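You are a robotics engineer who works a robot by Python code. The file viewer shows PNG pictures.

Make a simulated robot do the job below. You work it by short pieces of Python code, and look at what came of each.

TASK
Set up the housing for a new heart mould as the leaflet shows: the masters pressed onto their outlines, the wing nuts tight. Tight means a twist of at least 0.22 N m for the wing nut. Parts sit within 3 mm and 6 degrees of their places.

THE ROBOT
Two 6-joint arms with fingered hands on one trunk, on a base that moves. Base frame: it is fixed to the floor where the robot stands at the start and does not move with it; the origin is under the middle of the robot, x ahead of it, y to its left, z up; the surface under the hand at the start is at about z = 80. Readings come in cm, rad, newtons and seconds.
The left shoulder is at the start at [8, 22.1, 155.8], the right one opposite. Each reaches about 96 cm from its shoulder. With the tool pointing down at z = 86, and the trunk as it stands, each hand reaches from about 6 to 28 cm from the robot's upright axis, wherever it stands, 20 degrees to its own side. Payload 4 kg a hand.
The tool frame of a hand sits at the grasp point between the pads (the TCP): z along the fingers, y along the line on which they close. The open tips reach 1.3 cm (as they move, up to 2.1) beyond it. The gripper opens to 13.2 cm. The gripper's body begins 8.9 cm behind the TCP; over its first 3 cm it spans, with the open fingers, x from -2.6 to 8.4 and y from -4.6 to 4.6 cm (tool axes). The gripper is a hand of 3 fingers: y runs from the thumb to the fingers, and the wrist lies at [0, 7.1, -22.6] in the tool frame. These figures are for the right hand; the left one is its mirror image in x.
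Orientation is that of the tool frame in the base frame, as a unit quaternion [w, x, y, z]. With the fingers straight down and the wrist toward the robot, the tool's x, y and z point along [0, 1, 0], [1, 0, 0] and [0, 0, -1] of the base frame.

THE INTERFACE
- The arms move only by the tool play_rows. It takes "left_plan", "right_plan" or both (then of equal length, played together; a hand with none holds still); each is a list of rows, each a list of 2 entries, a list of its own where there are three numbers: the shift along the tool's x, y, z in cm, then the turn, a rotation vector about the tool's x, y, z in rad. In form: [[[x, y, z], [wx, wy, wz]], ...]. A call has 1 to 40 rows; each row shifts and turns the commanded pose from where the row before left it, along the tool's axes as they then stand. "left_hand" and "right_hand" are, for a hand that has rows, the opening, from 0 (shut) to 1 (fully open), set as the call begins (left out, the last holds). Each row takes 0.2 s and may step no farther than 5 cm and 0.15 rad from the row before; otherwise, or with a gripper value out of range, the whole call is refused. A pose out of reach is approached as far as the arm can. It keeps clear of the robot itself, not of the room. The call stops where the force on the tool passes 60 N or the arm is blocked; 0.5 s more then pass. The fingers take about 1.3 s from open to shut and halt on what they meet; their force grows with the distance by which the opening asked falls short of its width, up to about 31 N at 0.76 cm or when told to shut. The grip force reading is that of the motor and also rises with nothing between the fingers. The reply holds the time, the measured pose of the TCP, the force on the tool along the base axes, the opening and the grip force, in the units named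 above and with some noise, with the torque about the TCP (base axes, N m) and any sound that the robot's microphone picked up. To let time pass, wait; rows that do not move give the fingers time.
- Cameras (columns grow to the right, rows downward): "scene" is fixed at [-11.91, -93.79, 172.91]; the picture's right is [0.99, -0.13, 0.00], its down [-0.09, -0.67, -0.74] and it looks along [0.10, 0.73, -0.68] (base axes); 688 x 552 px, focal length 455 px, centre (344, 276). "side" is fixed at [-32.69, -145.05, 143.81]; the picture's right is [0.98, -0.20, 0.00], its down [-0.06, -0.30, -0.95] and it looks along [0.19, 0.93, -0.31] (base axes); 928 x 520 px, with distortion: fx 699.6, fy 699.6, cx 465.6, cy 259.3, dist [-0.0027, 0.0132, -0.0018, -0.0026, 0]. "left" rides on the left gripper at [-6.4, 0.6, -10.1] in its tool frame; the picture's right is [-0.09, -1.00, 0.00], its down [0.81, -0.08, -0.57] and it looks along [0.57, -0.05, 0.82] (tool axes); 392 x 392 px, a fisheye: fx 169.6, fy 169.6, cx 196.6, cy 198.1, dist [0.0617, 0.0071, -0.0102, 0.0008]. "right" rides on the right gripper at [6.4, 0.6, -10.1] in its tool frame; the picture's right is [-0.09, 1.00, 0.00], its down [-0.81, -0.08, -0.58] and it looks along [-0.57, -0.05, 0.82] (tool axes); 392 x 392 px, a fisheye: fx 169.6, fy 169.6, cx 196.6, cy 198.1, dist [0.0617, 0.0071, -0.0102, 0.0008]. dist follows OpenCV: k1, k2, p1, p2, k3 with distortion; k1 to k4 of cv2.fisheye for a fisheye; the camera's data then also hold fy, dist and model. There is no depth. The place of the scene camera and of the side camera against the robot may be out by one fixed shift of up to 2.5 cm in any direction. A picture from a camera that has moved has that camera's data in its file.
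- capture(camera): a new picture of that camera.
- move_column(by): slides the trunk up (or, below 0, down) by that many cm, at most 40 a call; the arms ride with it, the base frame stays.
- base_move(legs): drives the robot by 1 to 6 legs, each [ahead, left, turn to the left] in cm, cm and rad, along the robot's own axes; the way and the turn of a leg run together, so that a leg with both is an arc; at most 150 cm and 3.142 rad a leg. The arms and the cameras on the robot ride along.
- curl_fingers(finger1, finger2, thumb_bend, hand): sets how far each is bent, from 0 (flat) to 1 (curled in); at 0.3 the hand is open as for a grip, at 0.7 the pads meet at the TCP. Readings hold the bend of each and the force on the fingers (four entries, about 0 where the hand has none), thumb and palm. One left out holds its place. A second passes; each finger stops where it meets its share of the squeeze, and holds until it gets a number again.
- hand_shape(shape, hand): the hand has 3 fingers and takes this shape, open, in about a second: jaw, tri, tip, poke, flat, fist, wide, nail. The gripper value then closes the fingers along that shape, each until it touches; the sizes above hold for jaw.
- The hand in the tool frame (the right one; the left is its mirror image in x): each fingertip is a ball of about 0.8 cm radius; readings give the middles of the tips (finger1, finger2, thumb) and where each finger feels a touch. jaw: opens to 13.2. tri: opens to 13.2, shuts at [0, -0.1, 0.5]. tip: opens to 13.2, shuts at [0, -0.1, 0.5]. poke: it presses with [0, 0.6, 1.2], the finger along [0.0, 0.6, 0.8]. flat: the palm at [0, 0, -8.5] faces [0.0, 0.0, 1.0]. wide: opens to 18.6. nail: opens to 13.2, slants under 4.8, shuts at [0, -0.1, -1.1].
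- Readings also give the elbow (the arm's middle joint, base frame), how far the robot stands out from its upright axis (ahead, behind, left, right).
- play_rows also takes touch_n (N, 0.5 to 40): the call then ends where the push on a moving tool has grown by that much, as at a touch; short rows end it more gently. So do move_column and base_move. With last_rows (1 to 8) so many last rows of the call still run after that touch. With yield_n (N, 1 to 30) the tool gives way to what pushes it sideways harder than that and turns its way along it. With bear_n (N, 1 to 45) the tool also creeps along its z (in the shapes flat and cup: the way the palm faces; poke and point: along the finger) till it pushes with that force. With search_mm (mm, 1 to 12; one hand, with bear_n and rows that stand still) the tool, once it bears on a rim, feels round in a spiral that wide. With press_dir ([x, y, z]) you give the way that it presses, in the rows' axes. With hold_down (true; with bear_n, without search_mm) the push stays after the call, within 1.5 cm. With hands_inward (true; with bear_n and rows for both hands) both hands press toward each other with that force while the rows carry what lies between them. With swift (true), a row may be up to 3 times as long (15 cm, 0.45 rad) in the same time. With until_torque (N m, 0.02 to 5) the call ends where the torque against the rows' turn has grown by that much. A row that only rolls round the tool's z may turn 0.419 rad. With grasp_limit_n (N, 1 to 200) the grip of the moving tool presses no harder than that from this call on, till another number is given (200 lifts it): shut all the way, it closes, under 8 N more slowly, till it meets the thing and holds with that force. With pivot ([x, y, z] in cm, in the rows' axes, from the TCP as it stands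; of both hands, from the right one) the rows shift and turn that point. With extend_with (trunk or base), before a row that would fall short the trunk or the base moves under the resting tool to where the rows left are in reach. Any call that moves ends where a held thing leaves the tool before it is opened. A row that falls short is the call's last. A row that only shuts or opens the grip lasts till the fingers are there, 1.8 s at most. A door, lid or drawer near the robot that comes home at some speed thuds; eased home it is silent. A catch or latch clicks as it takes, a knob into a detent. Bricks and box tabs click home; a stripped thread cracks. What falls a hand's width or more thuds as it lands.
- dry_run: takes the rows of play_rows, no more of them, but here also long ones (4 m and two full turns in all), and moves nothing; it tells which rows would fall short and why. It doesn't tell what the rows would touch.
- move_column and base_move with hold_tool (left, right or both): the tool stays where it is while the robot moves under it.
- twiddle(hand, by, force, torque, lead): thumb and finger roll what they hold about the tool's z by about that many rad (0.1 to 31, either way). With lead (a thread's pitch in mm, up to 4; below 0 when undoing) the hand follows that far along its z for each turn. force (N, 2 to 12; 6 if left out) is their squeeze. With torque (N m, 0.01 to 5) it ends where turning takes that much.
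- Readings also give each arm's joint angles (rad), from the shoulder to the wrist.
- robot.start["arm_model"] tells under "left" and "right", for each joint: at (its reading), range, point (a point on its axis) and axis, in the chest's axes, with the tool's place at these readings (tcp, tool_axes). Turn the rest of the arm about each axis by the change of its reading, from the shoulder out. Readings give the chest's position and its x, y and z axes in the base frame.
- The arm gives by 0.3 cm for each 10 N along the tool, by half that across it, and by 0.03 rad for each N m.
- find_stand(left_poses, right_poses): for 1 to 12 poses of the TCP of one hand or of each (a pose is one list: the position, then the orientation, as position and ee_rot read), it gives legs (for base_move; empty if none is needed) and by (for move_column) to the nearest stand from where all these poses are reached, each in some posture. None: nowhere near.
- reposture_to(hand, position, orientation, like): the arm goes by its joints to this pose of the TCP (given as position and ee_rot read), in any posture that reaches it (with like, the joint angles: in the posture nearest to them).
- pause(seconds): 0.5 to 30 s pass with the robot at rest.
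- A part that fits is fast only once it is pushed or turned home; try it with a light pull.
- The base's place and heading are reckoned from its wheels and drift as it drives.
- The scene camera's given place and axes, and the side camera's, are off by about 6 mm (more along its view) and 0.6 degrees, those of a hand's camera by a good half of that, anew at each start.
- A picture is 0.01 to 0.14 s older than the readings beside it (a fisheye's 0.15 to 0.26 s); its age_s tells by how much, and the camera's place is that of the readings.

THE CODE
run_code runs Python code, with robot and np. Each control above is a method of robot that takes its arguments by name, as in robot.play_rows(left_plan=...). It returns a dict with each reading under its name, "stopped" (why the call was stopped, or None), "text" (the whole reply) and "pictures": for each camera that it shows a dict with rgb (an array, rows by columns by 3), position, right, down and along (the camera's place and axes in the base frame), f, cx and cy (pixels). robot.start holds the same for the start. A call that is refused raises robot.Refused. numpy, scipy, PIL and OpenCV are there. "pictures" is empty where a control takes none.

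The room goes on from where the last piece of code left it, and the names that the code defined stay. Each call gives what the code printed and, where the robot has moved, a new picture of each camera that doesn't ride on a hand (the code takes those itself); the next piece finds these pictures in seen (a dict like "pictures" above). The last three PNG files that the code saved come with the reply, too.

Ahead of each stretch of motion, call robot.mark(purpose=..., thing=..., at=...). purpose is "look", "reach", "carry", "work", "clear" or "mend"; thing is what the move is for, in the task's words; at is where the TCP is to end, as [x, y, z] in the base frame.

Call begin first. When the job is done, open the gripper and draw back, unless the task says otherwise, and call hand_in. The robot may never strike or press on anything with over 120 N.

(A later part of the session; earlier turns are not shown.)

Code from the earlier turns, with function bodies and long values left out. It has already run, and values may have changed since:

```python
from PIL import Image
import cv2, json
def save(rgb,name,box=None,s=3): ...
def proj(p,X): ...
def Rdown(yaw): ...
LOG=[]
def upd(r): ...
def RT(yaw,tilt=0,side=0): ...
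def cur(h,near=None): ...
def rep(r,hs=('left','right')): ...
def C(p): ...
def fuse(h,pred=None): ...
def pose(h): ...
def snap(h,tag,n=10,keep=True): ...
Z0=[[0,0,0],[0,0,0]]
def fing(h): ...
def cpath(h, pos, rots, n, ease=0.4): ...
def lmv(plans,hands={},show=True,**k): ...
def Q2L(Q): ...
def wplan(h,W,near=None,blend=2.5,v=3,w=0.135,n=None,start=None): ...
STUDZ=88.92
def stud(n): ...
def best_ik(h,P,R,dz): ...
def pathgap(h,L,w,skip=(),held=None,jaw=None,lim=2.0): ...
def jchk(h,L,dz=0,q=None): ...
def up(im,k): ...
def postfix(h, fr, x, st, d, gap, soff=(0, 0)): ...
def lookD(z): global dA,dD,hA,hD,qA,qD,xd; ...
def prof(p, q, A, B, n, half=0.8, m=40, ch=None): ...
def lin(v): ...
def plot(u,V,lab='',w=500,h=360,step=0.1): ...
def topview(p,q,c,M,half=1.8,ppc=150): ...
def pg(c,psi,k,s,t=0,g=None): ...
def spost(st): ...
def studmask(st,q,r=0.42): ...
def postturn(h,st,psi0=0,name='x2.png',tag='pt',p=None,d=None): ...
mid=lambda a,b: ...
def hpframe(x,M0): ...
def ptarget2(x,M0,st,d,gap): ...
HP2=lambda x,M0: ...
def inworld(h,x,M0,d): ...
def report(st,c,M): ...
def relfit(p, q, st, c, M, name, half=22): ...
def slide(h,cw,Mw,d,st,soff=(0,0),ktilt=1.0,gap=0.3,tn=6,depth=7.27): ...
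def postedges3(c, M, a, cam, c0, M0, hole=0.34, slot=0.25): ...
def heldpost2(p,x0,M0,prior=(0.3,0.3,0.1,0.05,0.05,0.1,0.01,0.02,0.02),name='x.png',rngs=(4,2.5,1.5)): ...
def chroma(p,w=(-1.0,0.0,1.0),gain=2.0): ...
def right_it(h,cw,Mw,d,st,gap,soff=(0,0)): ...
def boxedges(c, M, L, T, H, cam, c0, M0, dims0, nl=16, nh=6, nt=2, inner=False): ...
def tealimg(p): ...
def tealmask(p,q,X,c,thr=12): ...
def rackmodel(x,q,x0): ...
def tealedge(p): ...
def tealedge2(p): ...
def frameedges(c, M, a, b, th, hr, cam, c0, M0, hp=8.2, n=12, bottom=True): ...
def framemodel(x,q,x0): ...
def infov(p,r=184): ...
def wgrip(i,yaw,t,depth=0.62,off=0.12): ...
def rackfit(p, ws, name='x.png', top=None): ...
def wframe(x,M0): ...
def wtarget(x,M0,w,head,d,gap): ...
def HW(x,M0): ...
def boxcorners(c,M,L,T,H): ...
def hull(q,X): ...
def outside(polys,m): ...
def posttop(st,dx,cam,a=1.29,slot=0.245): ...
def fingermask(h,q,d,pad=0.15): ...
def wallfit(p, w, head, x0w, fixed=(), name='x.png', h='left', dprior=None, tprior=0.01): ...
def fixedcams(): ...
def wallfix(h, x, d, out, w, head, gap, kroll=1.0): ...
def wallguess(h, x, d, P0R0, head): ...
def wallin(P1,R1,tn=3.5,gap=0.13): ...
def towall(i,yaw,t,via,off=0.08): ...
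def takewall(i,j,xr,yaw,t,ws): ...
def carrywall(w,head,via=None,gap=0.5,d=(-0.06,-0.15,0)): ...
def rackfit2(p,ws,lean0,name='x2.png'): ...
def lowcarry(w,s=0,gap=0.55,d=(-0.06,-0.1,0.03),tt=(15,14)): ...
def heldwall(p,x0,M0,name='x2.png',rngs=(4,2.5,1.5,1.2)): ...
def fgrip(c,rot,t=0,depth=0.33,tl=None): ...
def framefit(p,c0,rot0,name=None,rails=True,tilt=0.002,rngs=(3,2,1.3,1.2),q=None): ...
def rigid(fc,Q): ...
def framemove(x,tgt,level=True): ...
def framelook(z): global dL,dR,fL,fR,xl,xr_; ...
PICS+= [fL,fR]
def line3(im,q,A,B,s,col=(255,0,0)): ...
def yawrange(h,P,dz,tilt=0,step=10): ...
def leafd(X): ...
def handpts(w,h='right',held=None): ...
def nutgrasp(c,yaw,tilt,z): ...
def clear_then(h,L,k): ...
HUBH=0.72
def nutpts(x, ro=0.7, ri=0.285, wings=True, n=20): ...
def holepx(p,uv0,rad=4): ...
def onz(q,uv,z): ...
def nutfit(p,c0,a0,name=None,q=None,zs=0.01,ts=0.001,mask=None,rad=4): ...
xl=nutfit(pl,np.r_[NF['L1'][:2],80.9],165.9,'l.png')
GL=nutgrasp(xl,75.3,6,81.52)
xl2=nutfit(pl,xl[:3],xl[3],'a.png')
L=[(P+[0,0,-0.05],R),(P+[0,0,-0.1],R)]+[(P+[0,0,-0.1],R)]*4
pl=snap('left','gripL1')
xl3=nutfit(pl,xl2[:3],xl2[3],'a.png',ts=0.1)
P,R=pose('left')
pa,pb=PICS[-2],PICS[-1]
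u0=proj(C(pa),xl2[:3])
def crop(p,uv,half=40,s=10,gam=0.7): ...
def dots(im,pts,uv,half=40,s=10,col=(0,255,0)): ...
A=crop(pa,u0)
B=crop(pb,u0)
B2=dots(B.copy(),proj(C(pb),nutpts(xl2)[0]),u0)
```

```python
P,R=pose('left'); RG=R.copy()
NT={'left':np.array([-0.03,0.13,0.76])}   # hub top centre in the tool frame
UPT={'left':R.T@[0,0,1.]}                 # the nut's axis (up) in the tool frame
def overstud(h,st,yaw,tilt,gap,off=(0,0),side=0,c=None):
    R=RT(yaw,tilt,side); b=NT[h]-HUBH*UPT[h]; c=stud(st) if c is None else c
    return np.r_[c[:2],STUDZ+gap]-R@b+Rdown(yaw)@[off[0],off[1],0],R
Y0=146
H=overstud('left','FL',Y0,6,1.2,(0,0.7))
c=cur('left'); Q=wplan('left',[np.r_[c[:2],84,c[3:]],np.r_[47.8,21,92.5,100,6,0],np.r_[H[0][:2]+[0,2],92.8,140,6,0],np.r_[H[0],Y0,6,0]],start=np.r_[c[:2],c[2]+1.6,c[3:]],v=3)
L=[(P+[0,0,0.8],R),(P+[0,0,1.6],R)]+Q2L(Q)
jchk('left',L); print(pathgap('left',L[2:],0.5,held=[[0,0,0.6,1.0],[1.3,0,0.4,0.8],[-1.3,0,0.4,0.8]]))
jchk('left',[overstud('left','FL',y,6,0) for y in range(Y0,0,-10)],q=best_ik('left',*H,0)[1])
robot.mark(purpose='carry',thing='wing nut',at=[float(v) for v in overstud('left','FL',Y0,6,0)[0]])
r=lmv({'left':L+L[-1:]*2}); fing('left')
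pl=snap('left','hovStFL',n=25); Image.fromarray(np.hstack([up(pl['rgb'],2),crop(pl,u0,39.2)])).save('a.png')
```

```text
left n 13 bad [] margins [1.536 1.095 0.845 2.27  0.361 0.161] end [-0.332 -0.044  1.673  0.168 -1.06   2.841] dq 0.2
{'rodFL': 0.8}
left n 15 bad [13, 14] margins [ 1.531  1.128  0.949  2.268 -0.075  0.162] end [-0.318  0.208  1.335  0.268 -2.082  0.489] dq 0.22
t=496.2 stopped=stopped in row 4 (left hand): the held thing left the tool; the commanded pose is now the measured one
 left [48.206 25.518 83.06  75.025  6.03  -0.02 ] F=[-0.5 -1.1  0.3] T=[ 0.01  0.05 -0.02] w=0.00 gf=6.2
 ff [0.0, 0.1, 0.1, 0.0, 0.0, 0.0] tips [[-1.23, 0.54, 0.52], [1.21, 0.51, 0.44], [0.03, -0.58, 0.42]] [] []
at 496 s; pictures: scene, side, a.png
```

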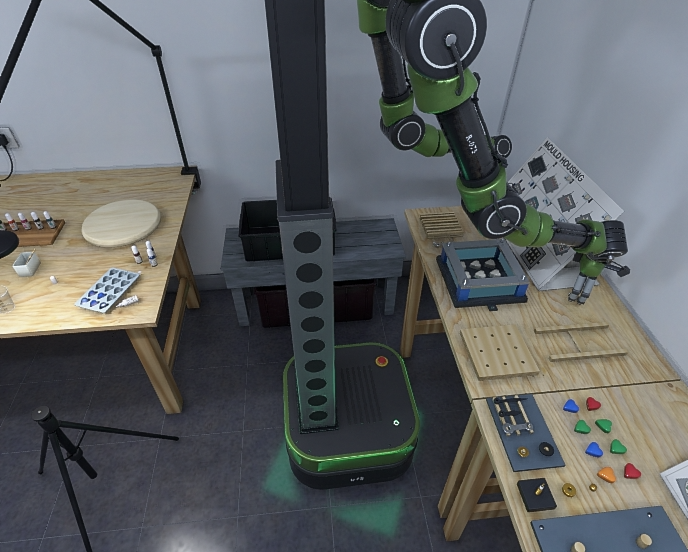

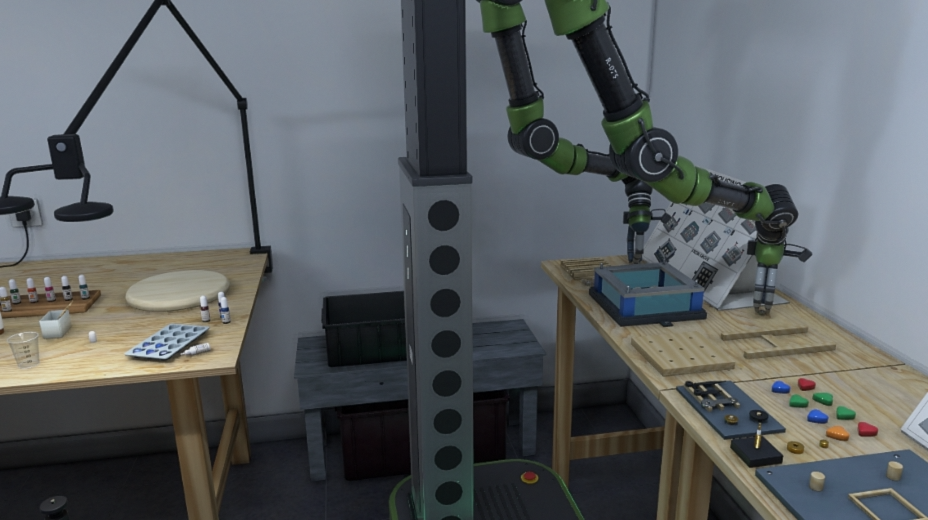

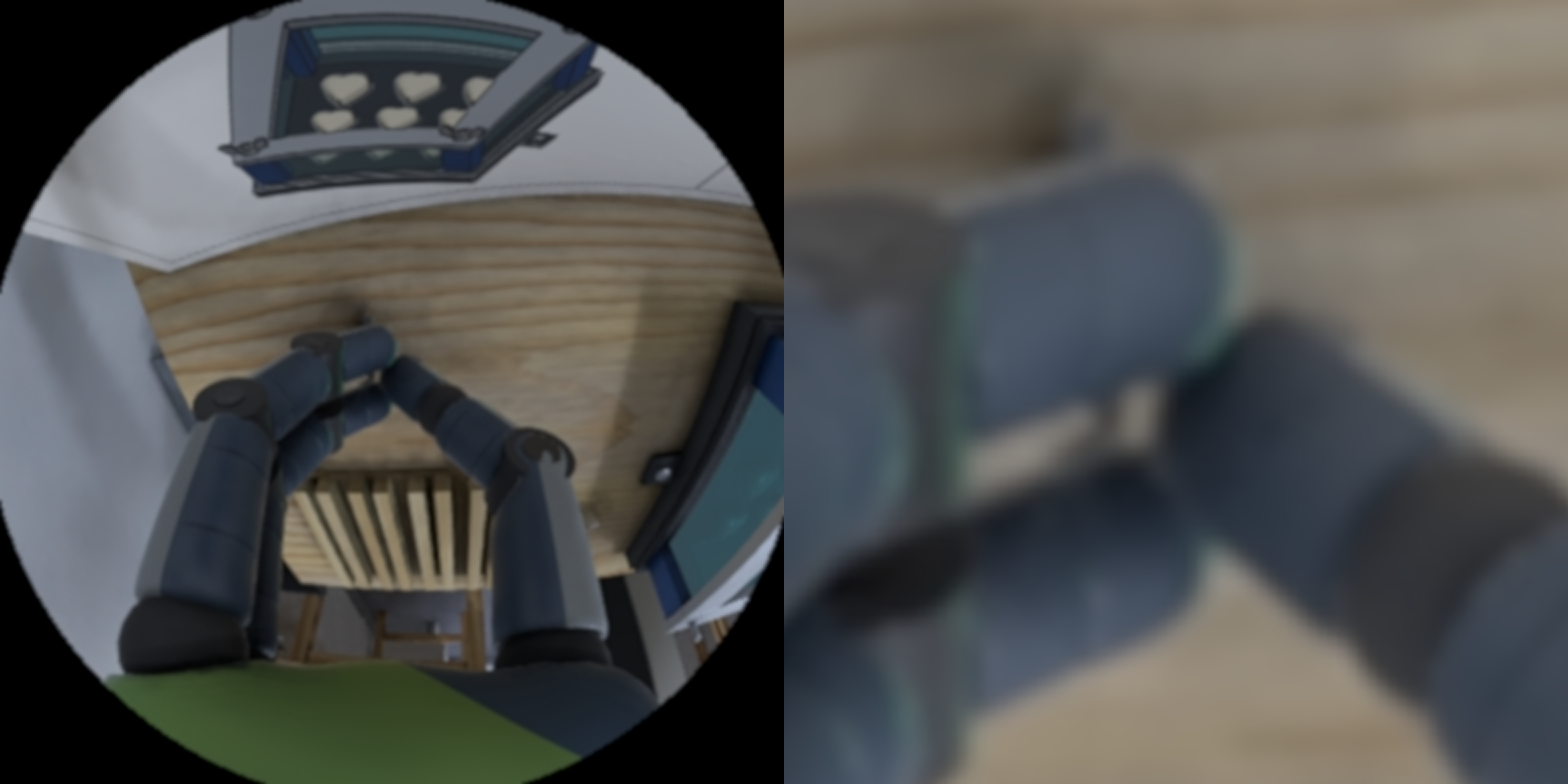

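```python
for i,p in enumerate(PICS):
    if 'tips' in p and p['tips'][:,2].mean()<0: print(i,p['tag'],p['hand'],p['tips'].round(2).tolist())
for l in LOG:
    for h in('left','right'):
        if l.get(h+'_shape')=='nail':
            t=[x for x in l['text'].split('\n') if x.startswith(h+'_touch')]
            if t: print(l['t'],h,l[h+'_width'],l[h+'_position'][2],l[h+'_contact_force'],l[h+'_fingertips'],t[0][len(h):])
```

```text
eft 2.19 93.07 [0.5, -0.3, -0.1] [[-1.17, 2.08, -1.11], [1.25, 1.4, -1.1], [0.0, -2.12, -1.11]] _touch: [[-1.12, 1.37, -0.96], [0.8, 0.86, -0.79], [-0.21, -1.61, -0.99]]
161.8 right 3.35 81.41 [0.7, 0.5, 1.2] [[1.2, 2.55, -1.05], [-1.22, 2.53, -1.11], [0.03, -2.64, -1.19]] _touch: [-, -, [-0.14, -2.38, -0.07]]
164.7 left 2.19 93.08 [0.0, 0.1, -0.1] [[-1.17, 2.08, -1.11], [1.25, 1.4, -1.1], [0.0, -2.12, -1.11]] _touch: [[-1.15, 1.37, -1.05], [0.75, 0.86, -0.78], [-0.26, -1.51, -1.03]]
164.7 right 2.21 81.44 [1.2, -1.8, 2.5] [[1.2, 1.84, -1.1], [-1.16, 1.82, -1.06], [0.02, -1.92, -1.18]] _touch: [[0.92, 1.33, -1.06], [-0.9, 1.26, -1.18], [-0.23, -1.47, -1.02]]
165.8 left 2.19 93.07 [-0.7, -0.1, 0.2] [[-1.17, 2.08, -1.11], [1.25, 1.4, -1.1], [0.0, -2.12, -1.11]] _touch: [[-1.11, 1.37, -1.0], [0.64, 0.92, -0.85], [-0.22, -1.51, -1.01]]
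165.8 right 2.23 81.43 [0.1, -0.7, 2.6] [[1.2, 1.84, -1.1], [-1.16, 1.82, -1.06], [0.02, -2.01, -1.18]] _touch: [[0.88, 1.19, -0.94], [-1.03, 1.23, -1.17], [-0.3, -1.43, -0.83]]
167.0 left 2.19 93.19 [-0.3, 0.2, -0.5] [[-1.17, 2.08, -1.11], [1.25, 1.4, -1.1], [0.0, -2.12, -1.11]] _touch: [[-1.06, 1.53, -0.95], [0.74, 0.85, -0.73], [-0.2, -1.55, -1.04]]
167.0 right 2.33 81.27 [-1.5, -3.6, 11.4] [[1.21, 1.79, -1.14], [-1.2, 1.83, -1.23], [-0.04, -1.87, -1.3]] _touch: [[0.98, 1.23, -0.94], [-0.91, 1.24, -1.08], [-0.15, -1.53, -0.75]]
173.2 left 2.19 83.44 [-0.2, -0.3, -0.3] [[-1.17, 2.08, -1.11], [1.25, 1.4, -1.1], [0.0, -2.12, -1.11]] _touch: [[-1.08, 1.43, -1.07], [0.7, 0.9, -0.76], [-0.16, -1.42, -1.04]]
177.0 left 2.13 81.6 [-0.4, -2.3, 0.8] [[-1.17, 2.08, -1.11], [1.15, 1.37, -1.08], [0.0, -2.12, -1.11]] _touch: [[-1.06, 1.42, -1.1], [0.65, 0.92, -0.45], [-0.17, -1.43, -1.0]]
178.1 left 2.28 81.44 [-2.7, -2.5, 11.2] [[-1.22, 1.86, -1.36], [1.23, 1.43, -1.1], [-0.03, -2.1, -1.25]] _touch: [[-1.35, 1.87, -0.66], [0.75, 0.86, -0.49], [-0.2, -1.52, -1.01]]
186.2 right 2.23 81.45 [-0.4, -0.9, 2.2] [[1.16, 1.85, -1.11], [-1.14, 1.85, -1.13], [0.0, -1.85, -1.3]] _touch: [[0.93, 1.28, -1.1], [-0.92, 1.28, -1.13], [0.06, -1.38, -1.05]]
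189.0 right 2.23 83.86 [0.2, 0.2, -0.2] [[1.16, 1.85, -1.11], [-1.14, 1.85, -1.13], [0.0, -1.85, -1.3]] _touch: [[0.95, 1.23, -1.1], [-0.84, 1.25, -1.1], [0.23, -1.37, -1.11]]
197.0 right 2.22 83.09 [-1.0, 0.1, 0.2] [[1.16, 1.85, -1.11], [-1.18, 1.87, -1.24], [0.1, -1.98, -1.25]] _touch: [[0.87, 1.2, -1.1], [-0.8, 1.26, -0.89], [0.23, -1.37, -1.02]]
200.4 right 2.23 81.34 [-0.4, -0.9, 1.9] [[1.16, 1.85, -1.11], [-1.18, 1.87, -1.24], [0.02, -1.99, -1.22]] _touch: [[1.02, 1.19, -1.19], [-0.89, 1.29, -0.97], [0.14, -1.27, -1.02]]
201.5 right 2.36 81.26 [-1.9, -1.0, 12.0] [[1.23, 1.9, -1.22], [-1.17, 1.9, -1.16], [-0.05, -1.95, -1.39]] _touch: [[0.93, 1.28, -0.94], [-0.78, 1.24, -0.87], [0.16, -1.52, -0.84]]
210.5 right 3.32 81.39 [0.3, -0.6, 1.4] [[1.18, 2.37, -1.16], [-1.12, 2.45, -1.11], [-0.08, -2.47, -1.25]] _touch: [-, -, [0.11, -2.47, -0.1]]
212.8 right 2.45 81.43 [-0.3, -0.8, 2.9] [[1.21, 1.72, -1.22], [-1.26, 1.99, -1.07], [0.04, -2.09, -1.3]] _touch: [[0.83, 1.04, -1.17], [-1.01, 1.33, -1.13], [-0.04, -1.62, -0.82]]
214.9 right 2.44 83.88 [0.1, 0.7, 0.2] [[1.21, 1.72, -1.22], [-1.26, 1.99, -1.07], [0.04, -2.09, -1.3]] _touch: [[0.82, 1.14, -1.08], [-1.01, 1.36, -1.15], [0.02, -1.48, -1.12]]
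222.9 right 2.31 83.37 [-0.6, 1.0, -0.4] [[1.21, 1.72, -1.22], [-1.16, 2.0, -1.24], [0.0, -2.12, -1.18]] _touch: [[0.83, 1.16, -0.83], [-0.93, 1.42, -0.97], [0.07, -1.33, -0.99]]
226.6 right 2.28 81.52 [0.4, -1.2, 0.1] [[1.25, 1.7, -1.13], [-1.22, 2.05, -1.06], [0.0, -2.12, -1.18]] _touch: [[0.73, 1.25, -0.7], [-1.03, 1.39, -1.1], [0.0, -1.45, -1.08]]
227.8 right 2.45 81.34 [-4.2, 0.3, 11.8] [[1.19, 1.81, -1.19], [-1.22, 1.98, -1.25], [-0.02, -1.94, -1.3]] _touch: [[0.76, 1.5, -0.61], [-1.05, 1.67, -0.81], [-0.01, -1.36, -1.0]]
236.6 right 2.21 81.34 [-0.1, -0.4, 2.3] [[1.18, 2.05, -1.03], [-1.21, 1.8, -1.08], [0.0, -1.97, -1.29]] _touch: [[0.98, 1.37, -1.07], [-0.86, 1.2, -0.96], [0.0, -1.35, -0.87]]
244.2 right 2.16 83.16 [0.0, -0.5, -0.4] [[1.18, 2.05, -1.03], [-1.21, 1.8, -1.08], [0.0, -1.97, -1.29]] _touch: [[0.9, 1.38, -1.08], [-0.91, 1.23, -1.05], [-0.12, -1.23, -0.96]]
247.9 right 2.25 81.56 [-1.0, -0.5, 0.4] [[1.18, 2.05, -1.03], [-1.21, 1.8, -1.08], [0.0, -1.97, -1.29]] _touch: [[0.99, 1.42, -1.08], [-0.94, 1.28, -0.95], [-0.24, -1.23, -0.99]]
249.1 right 2.39 81.41 [-0.7, -0.1, 9.5] [[1.18, 2.05, -1.03], [-1.26, 1.91, -1.12], [0.01, -1.83, -1.39]] _touch: [[0.99, 1.46, -1.05], [-0.91, 1.32, -0.96], [0.34, -1.51, -0.61]]
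255.3 right 3.33 81.42 [0.1, 0.6, 2.7] [[1.25, 2.47, -1.13], [-1.13, 2.48, -1.07], [-0.01, -2.52, -1.17]] _touch: [-, -, [0.05, -2.49, -0.06]]
257.1 right 2.26 81.35 [-0.7, 0.7, 3.7] [[1.17, 1.85, -1.1], [-1.18, 2.08, -1.13], [-0.02, -1.92, -1.41]] _touch: [[0.95, 1.3, -0.93], [-0.87, 1.46, -1.18], [0.17, -1.34, -0.8]]
259.4 right 2.25 83.68 [1.1, -0.3, -0.4] [[1.17, 1.85, -1.1], [-1.18, 2.08, -1.13], [0.05, -1.88, -1.19]] _touch: [[0.89, 1.29, -0.99], [-0.86, 1.37, -1.11], [0.18, -1.33, -1.04]]
267.6 right 2.22 83.27 [-0.1, -0.8, 0.4] [[1.17, 1.8, -1.07], [-1.22, 1.88, -1.16], [0.05, -1.88, -1.19]] _touch: [[0.91, 1.35, -0.91], [-0.84, 1.39, -1.08], [0.27, -1.24, -1.0]]
270.9 right 2.22 81.35 [-0.5, -2.0, -0.2] [[1.17, 1.8, -1.07], [-1.22, 1.88, -1.16], [0.05, -1.88, -1.19]] _touch: [[0.83, 1.31, -0.79], [-1.0, 1.41, -1.03], [0.17, -1.26, -1.1]]
272.1 right 2.36 81.36 [-2.9, -1.4, 12.6] [[1.17, 1.89, -1.17], [-1.16, 2.02, -1.14], [-0.06, -1.97, -1.5]] _touch: [[0.8, 1.38, -0.79], [-0.89, 1.45, -1.05], [0.37, -1.39, -0.67]]
292.0 right 1.52 80.13 [-0.4, 0.1, -0.2] [[1.2, 1.54, -1.15], [-1.2, 1.5, -1.11], [0.02, -1.72, -1.19]] _touch: [[0.76, 1.0, -1.23], [-0.84, 1.01, -1.3], [0.02, -1.0, -1.03]]
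293.9 right 1.52 82.22 [-0.4, -0.5, -0.1] [[1.2, 1.54, -1.15], [-1.2, 1.5, -1.11], [0.02, -1.72, -1.19]] _touch: [[0.74, 1.02, -1.35], [-0.88, 1.04, -1.28], [-0.01, -0.94, -1.04]]
299.2 right 1.52 81.67 [0.0, -0.2, 0.4] [[1.2, 1.54, -1.15], [-1.2, 1.5, -1.11], [0.0, -1.61, -1.19]] _touch: [[0.8, 1.0, -1.31], [-0.86, 1.05, -1.34], [0.02, -0.95, -0.99]]
308.0 right 3.37 82.16 [0.0, 0.1, 1.0] [[1.25, 2.56, -1.12], [-1.19, 2.54, -1.09], [0.03, -2.62, -1.19]] _touch: [-, -, [0.52, -2.48, -0.08]]
308.8 right 3.36 82.25 [0.1, -0.7, 1.5] [[1.25, 2.56, -1.12], [-1.19, 2.54, -1.09], [0.03, -2.62, -1.19]] _touch: [-, -, [0.5, -2.5, -0.01]]
310.8 right 2.21 82.04 [0.9, 0.9, 3.0] [[1.23, 2.01, -1.08], [-1.18, 1.73, -1.09], [-0.04, -1.97, -1.28]] _touch: [[1.0, 1.44, -1.06], [-0.88, 1.21, -1.01], [-0.05, -1.44, -0.79]]
312.8 right 2.2 84.12 [-0.4, 0.7, 0.3] [[1.23, 2.01, -1.08], [-1.18, 1.73, -1.09], [-0.04, -1.97, -1.28]] _touch: [[0.96, 1.4, -1.03], [-0.83, 1.22, -1.03], [0.07, -1.35, -0.92]]
317.4 right 2.15 83.36 [-0.6, -1.3, -0.5] [[1.23, 2.01, -1.08], [-1.18, 1.73, -1.09], [-0.04, -1.97, -1.28]] _touch: [[0.99, 1.37, -1.0], [-0.9, 1.11, -1.03], [-0.07, -1.44, -0.87]]
320.3 right 2.1 81.92 [0.6, 1.4, 0.1] [[1.09, 1.88, -1.05], [-1.22, 1.7, -1.33], [0.04, -1.89, -1.16]] _touch: [[0.87, 1.34, -0.62], [-1.04, 1.09, -0.95], [-0.14, -1.34, -0.85]]
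322.0 right 2.03 81.79 [0.5, -2.4, 0.0] [[1.17, 1.76, -1.11], [-1.13, 1.78, -1.09], [-0.03, -1.9, -1.27]] _touch: [[1.11, 1.25, -0.96], [-0.8, 1.15, -0.69], [-0.14, -1.34, -0.81]]
324.0 right 2.04 81.84 [-1.9, -1.7, 5.2] [[1.17, 1.76, -1.11], [-1.13, 1.78, -1.09], [-0.02, -1.91, -1.21]] _touch: [-, [-1.48, 3.93, -1.0], [-0.19, -1.46, -0.71]]
325.2 right 1.86 82.04 [0.5, -1.0, 0.0] [[1.24, 1.69, -1.06], [-1.09, 1.57, -1.11], [-0.03, -1.92, -1.16]] _touch: [-, [-0.71, 1.09, -0.39], [-0.06, -1.18, -0.67]]
326.5 right 1.79 82.1 [0.3, -0.6, 0.0] [[1.24, 1.69, -1.06], [-1.09, 1.57, -1.11], [-0.06, -1.66, -1.26]] _touch: [[0.7, 1.16, -0.36], [-0.73, 1.1, -0.35], [-0.04, -1.19, -0.7]]
327.7 right 1.85 82.0 [-2.2, -1.7, 11.0] [[1.17, 1.56, -1.16], [-1.09, 1.57, -1.11], [-0.06, -1.66, -1.26]] _touch: [[0.73, 1.12, -0.45], [-1.47, 3.78, -0.92], [-0.13, -1.31, -0.54]]
at 496 s; pictures: none, as the robot has not moved
```

```python
import re
D={'nail':[],'jaw':[]}
for l in LOG:
    for h in('left','right'):
        t=[x for x in l.get('text','').split('\n') if x.startswith(h+'_touch')]
        if t and l.get(h+'_shape') in D:
            T=eval(t[0].split(':',1)[1].replace('-,','None,').replace('-]','None]'))
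            for k in range(3):
                if T[k] is not None:
                    d=np.array(T[k])-l[h+'_fingertips'][k]; d[1]*=-1 if k<2 else 1
                    ff=l[h+'_finger forces'][[0,1,4][k]]
                    D[l[h+'_shape']].append(np.r_[d,ff,k,l['t'],l[h+'_width']])
ims=[]
for s in D:
    A=np.array(D[s]); im=np.full((700,700,3),255,np.uint8); sc_=200
    cv2.circle(im,(350,300),160,(0,0,0),1); cv2.line(im,(0,300),(700,300),(200,200,200)); cv2.line(im,(350,0),(350,700),(200,200,200))
    for a in A:
        cv2.circle(im,(int(350+a[1]*sc_),int(300+a[2]*sc_)),3 if a[3]>3 else 5,(255,0,0) if abs(a[0])>0.35 else (0,0,255),-1 if a[3]>3 else 1)
    cv2.putText(im,s+' (inward = right)',(5,20),0,0.6,(0,0,0),1); ims.append(im)
    print(s); print(np.round(A[(A[:,2]>0.55)&(np.linalg.norm(A[:,:3],axis=1)<1.6)],2))
Image.fromarray(np.hstack(ims)).save('a.png')
ids=[i for i,p in enumerate(PICS) if 'tips' in p and p['tips'][:,2].mean()<0]; print([(i,PICS[i]['tag']) for i in ids])
f=fixedcams(); save(f[0]['rgb'],'b.png',(740,270,790,325),16)
```

```text
nail
[[  0.15  -0.04   1.04   2.2    2.    48.7    3.53]
 [ -0.17   0.4    0.61   9.7    2.    68.5    2.29]
 [ -0.41   0.04   1.05   0.9    2.    80.1    3.44]
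 [  0.02   0.49   0.74  11.7    2.    98.7    2.38]
 [ -0.13  -0.01   1.13   2.2    2.   138.2    3.42]
 [  0.53   0.54   0.7    1.1    1.   151.2    2.07]
 [  0.51   0.56   0.66   1.2    1.   153.2    2.07]
 [  0.45   0.49   0.74   2.1    1.   156.2    2.07]
 [  0.55   0.57   0.58   2.9    1.   157.3    2.17]
 [  0.33   0.4    0.79  14.9    2.   157.3    2.17]
 [ -0.17   0.26   1.12   1.1    2.   161.8    3.35]
 [ -0.5    0.45   0.63   3.     1.   177.     2.13]
 [ -0.13  -0.01   0.7   12.1    0.   178.1    2.28]
 [ -0.48   0.57   0.61   4.4    1.   178.1    2.28]
 [  0.19   0.     1.15   1.4    2.   210.5    3.32]
 [ -0.43   0.31   0.58   5.7    0.   227.8    2.45]
 [  0.33   0.32   0.78  13.6    2.   249.1    2.39]
 [  0.06   0.03   1.11   2.1    2.   255.3    3.33]
 [  0.19   0.58   0.61   7.8    2.   257.1    2.26]
 [  0.43   0.58   0.83  11.7    2.   272.1    2.36]
 [  0.49   0.14   1.11   1.2    2.   308.     3.37]
 [  0.47   0.12   1.18   2.5    2.   308.8    3.36]
 [  0.38   0.48   0.72   0.3    1.   325.2    1.86]
 [ -0.54   0.53   0.7    0.4    0.   326.5    1.79]
 [  0.36   0.47   0.76   1.6    1.   326.5    1.79]
 [  0.02   0.47   0.56   1.4    2.   326.5    1.79]
 [ -0.44   0.44   0.71   2.7    0.   327.7    1.85]
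 [ -0.07   0.35   0.72   6.7    2.   327.7    1.85]]
jaw
[[  0.1   -0.22   1.14   1.6    2.   493.     2.33]]
[(9, 'slotFM'), (10, 'slotFR'), (11, 'upside'), (12, 'ho1'), (13, 'wait'), (14, 'slotFL'), (15, 'slotFL2'), (16, 'slotML'), (17, 'overD'), (18, 'slotMM'), (19, 'slotMR'), (20, 'slotNR'), (21, 'inNR'), (22, 'studNR'), (23, 'slotNL'), (24, 'inNL'), (25, 'fallen1'), (26, 'fallen2'), (27, 'fallen3'), (28, 'fallen7'), (29, 'fallen8'), (30, 'slotNM'), (31, 'inNM'), (32, 'inNM2'), (33, 'inNM3'), (34, 'inNM4'), (35, 'inNM5'), (36, 'inNM6')]
at 496 s; pictures: a.png, b.png
```

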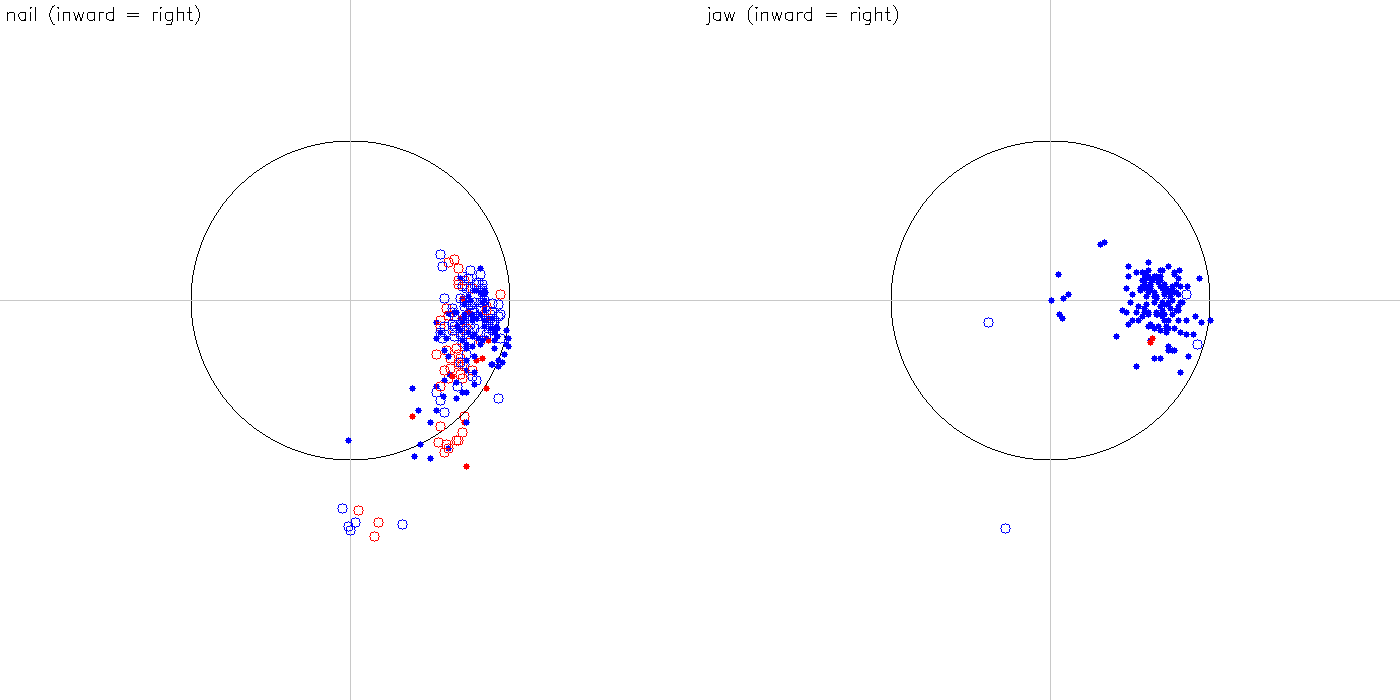

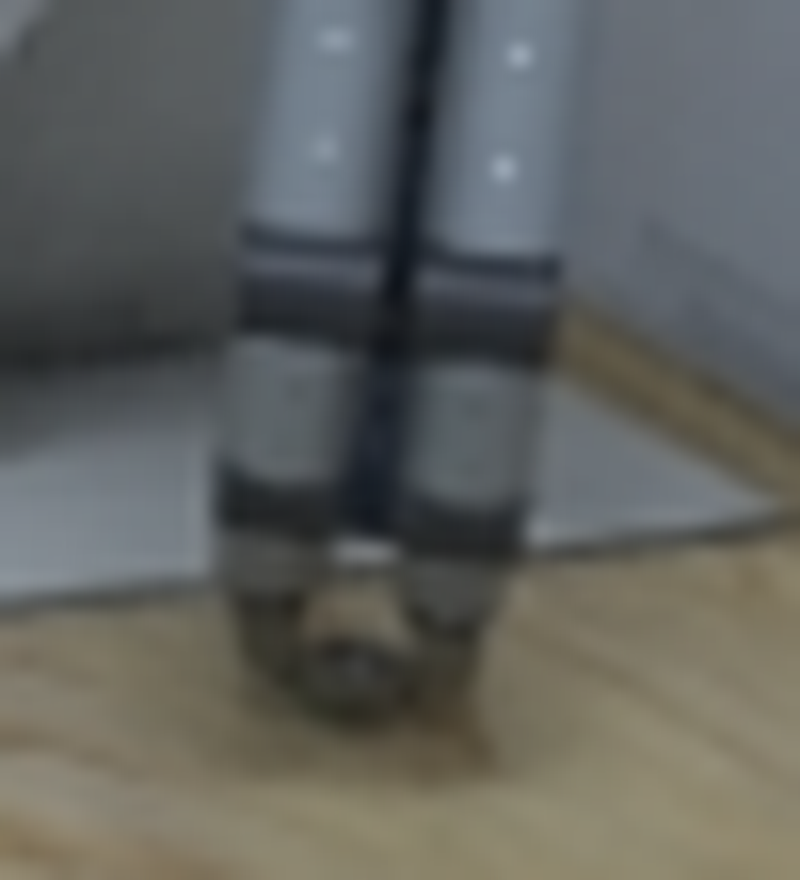

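```python
P,R=pose('left'); R1=RT(76,1.5)
robot.mark(purpose='mend',thing='wing nut',at=[48.25,25.7,84.0])
r=lmv({'left':[(np.r_[48.25,25.65,83.6],RT(75.5,3.5)),(np.r_[48.25,25.7,84.0],R1)]})
r=upd(robot.hand_shape(shape='nail',hand='left')); fuse('left'); rep(r,['left'])
pl=snap('left','L1again'); Image.fromarray(np.hstack([up(pl['rgb'],2),crop(pl,proj(C(pl),xl2[:3]),39.2)])).save('a.png')
```

```text
t=497.2 stopped=None
 left [48.218 25.714 83.978 76.099  1.501 -0.088] F=[-0.1 -0.5  0.6] T=[-0.02  0.    0.  ] w=0.00 gf=8.0
t=498.1 stopped=None
 left [48.175 25.722 83.978 76.253  1.495 -0.073] F=[0.5 0.2 0.6] T=[0.04 0.01 0.  ] w=13.14 gf=0.0
at 498 s; pictures: scene, side, a.png
```

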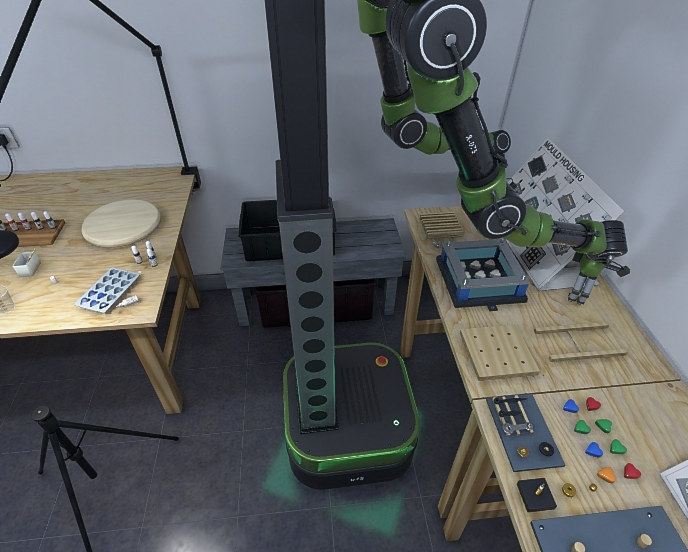

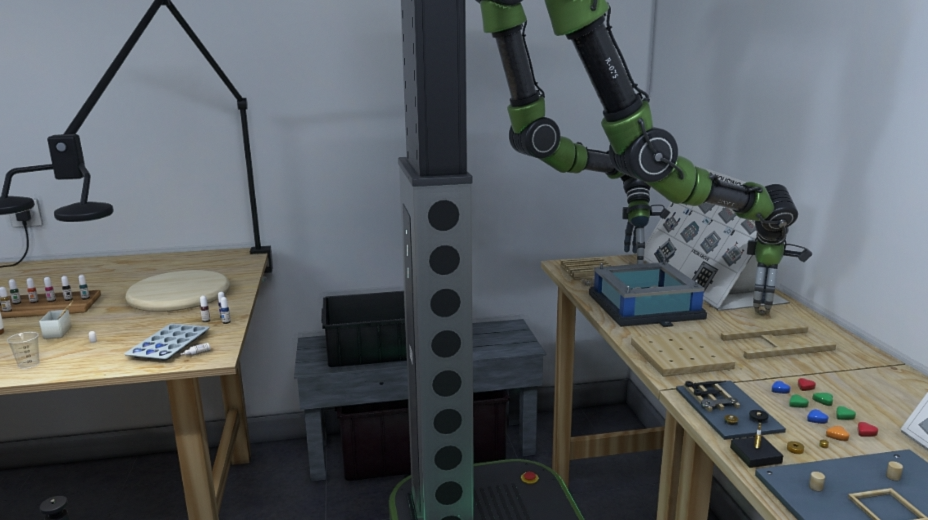

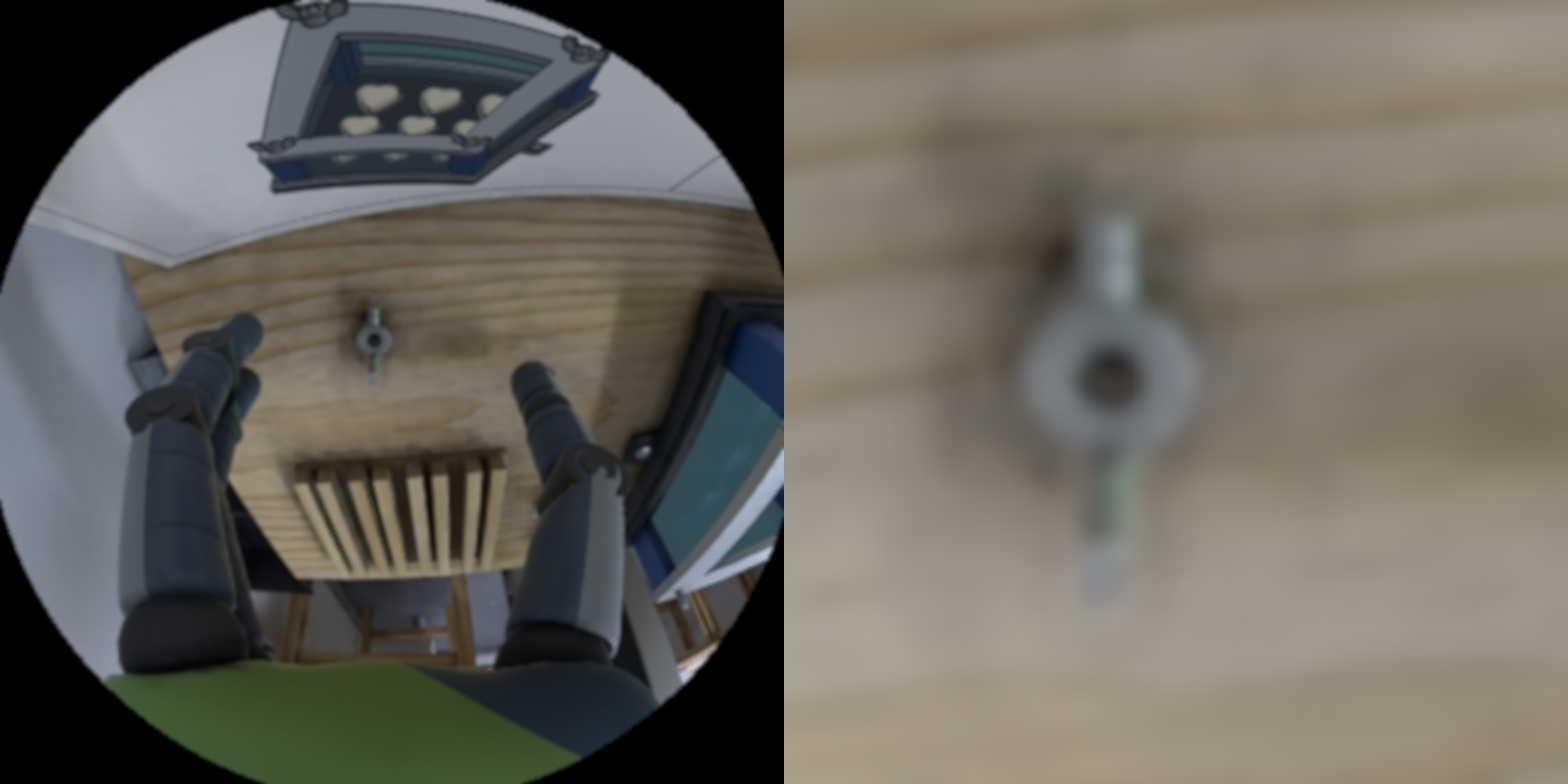

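```python
xl=nutfit(pl,xl2[:3]+[0.1,0.55,0],170)
def nutgrasp(c,yaw,tilt,z,dy=0.13):
    R=RT(yaw,tilt); y=np.array([np.cos(np.radians(yaw)),np.sin(np.radians(yaw)),0])
    mid=np.r_[c[:2],0]-dy*y; P=mid-R@[0,0,-0.6]; P[2]=z; return P,R
GL=nutgrasp(xl,xl[3]-90,1.5,80.2); P,R=pose('left')
L=cpath('left',[(0.6,np.r_[GL[0][:2],83.2]),(1,np.r_[GL[0][:2],81.2])],[(0.6,GL[1]),(1,GL[1])],9)
L+=[(np.r_[GL[0][:2],z],GL[1]) for z in(80.8,80.6,80.6,80.6)]
robot.mark(purpose='reach',thing='wing nut',at=[float(v) for v in GL[0]])
r=lmv({'left':L},{'left':2.4/13.2},touch_n=4); fing('left')
pl=snap('left','atL1b'); xl2=nutfit(pl,xl[:3],xl[3]); P,R=pose('left'); print(R.T@(xl2[:3]-P))
u0=proj(C(pl),xl2[:3]); Image.fromarray(np.hstack([up(pl['rgb'],2),dots(crop(pl,u0,39.2),proj(C(pl),nutpts(xl2)[0]),u0,39.2)])).save('a.png')
```

```text
hole [48.538 26.274 80.902] fit [ 48.512  26.293  80.902 168.207   0.      0.   ]
t=500.9 stopped=None
 left [48.474 26.216 80.583 78.104  1.4    0.028] F=[ 0.8  0.3 -0.1] T=[0.04 0.04 0.01] w=2.41 gf=0.0
 ff [0.0, 0.0, 0.0, 0.1, 0.1, 0.1] tips [[-1.26, 2.03, -1.05], [1.17, 1.98, -1.05], [-0.04, -2.05, -1.23]] [] []
hole [48.507 26.327 80.902] fit [ 48.488  26.3    80.903 169.324   0.      0.   ]
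[ 0.005  0.093 -0.318]
at 501 s; pictures: scene, side, a.png
```

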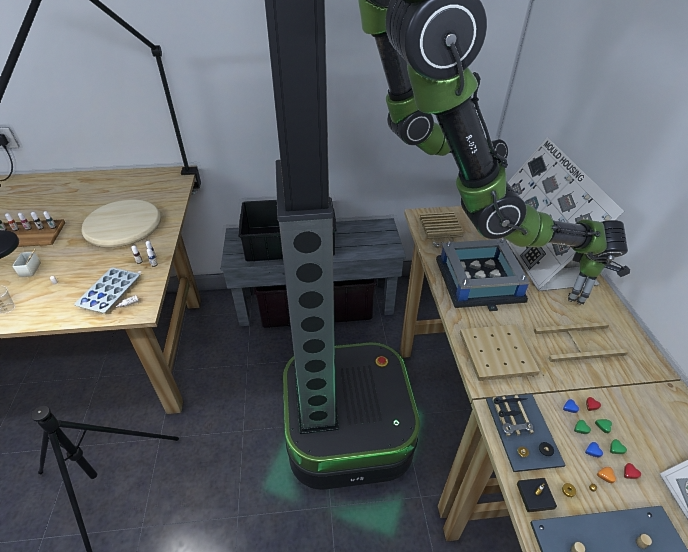

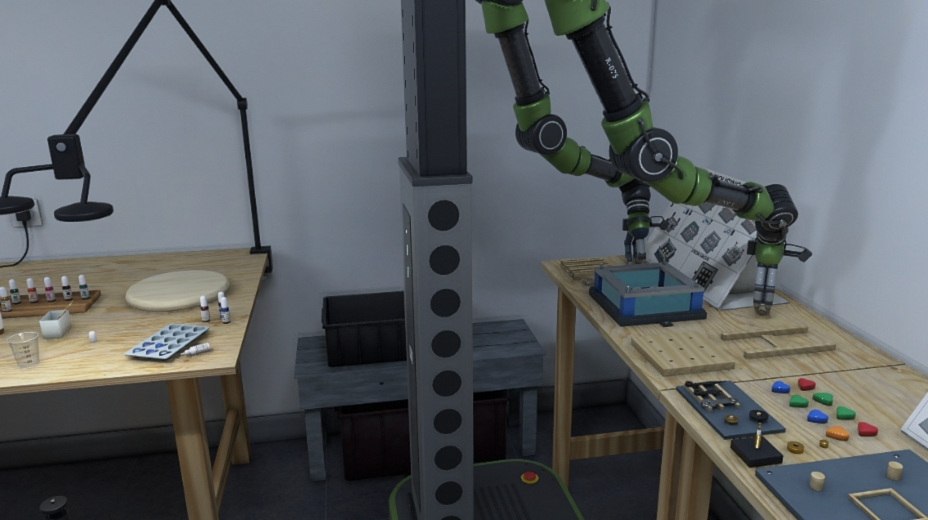

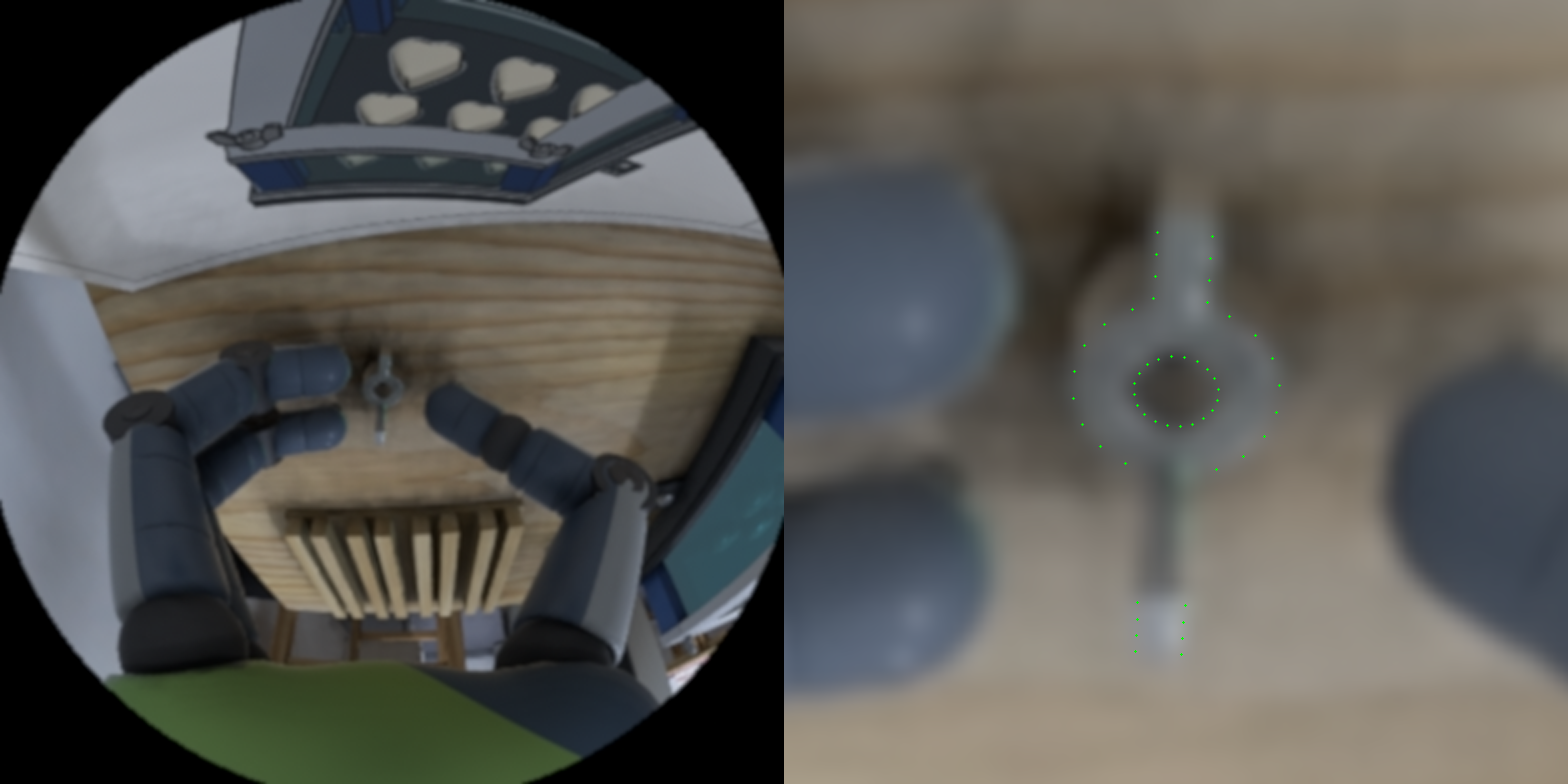

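```python
r=lmv({'left':[Z0]*5},bear_n=3); fing('left')
pa=snap('left','standL1'); xl2=nutfit(pa,xl2[:3],xl2[3]); P,R=pose('left'); print(R.T@(xl2[:3]-P))
r=lmv({'left':[Z0]*7},{'left':0},bear_n=3,grasp_limit_n=5); fing('left')
pb=snap('left','gripL1b',n=20); u0=proj(C(pa),xl2[:3]); Image.fromarray(np.hstack([crop(pa,u0),dots(crop(pb,u0),proj(C(pa),nutpts(xl2)[0]),u0)])).save('a.png')
```

```text
t=502.3 stopped=None
 left [48.416 26.243 80.154 77.988  1.394  0.058] F=[0.2 0.3 0.1] T=[-0.04 -0.01 -0.04] w=2.41 gf=0.1
 ff [0.1, 0.1, 0.0, 0.0, 0.1, 0.1] tips [[-1.26, 2.03, -1.05], [1.17, 1.98, -1.05], [-0.04, -2.05, -1.23]] [] []
hole [48.477 26.348 80.903] fit [ 48.461  26.342  80.904 167.36   -0.      0.   ]
[-0.023  0.125 -0.747]
t=505.5 stopped=None
 left [48.454 26.186 80.087 77.986  1.336 -0.025] F=[ 0.  -1.3  2.7] T=[0.   0.01 0.02] w=0.41 gf=4.8
 ff [1.7, 2.1, 0.1, 0.1, 4.8, 0.1] tips [[-1.18, 1.02, -1.1], [1.21, 0.98, -1.07], [0.03, -1.02, -1.31]] ['left_touch: [[-1.15, 0.26, -1.08], [1.05, 0.39, -1.01], [-0.03, -0.53, -0.87]]'] []
at 505 s; pictures: scene, side, a.png
```

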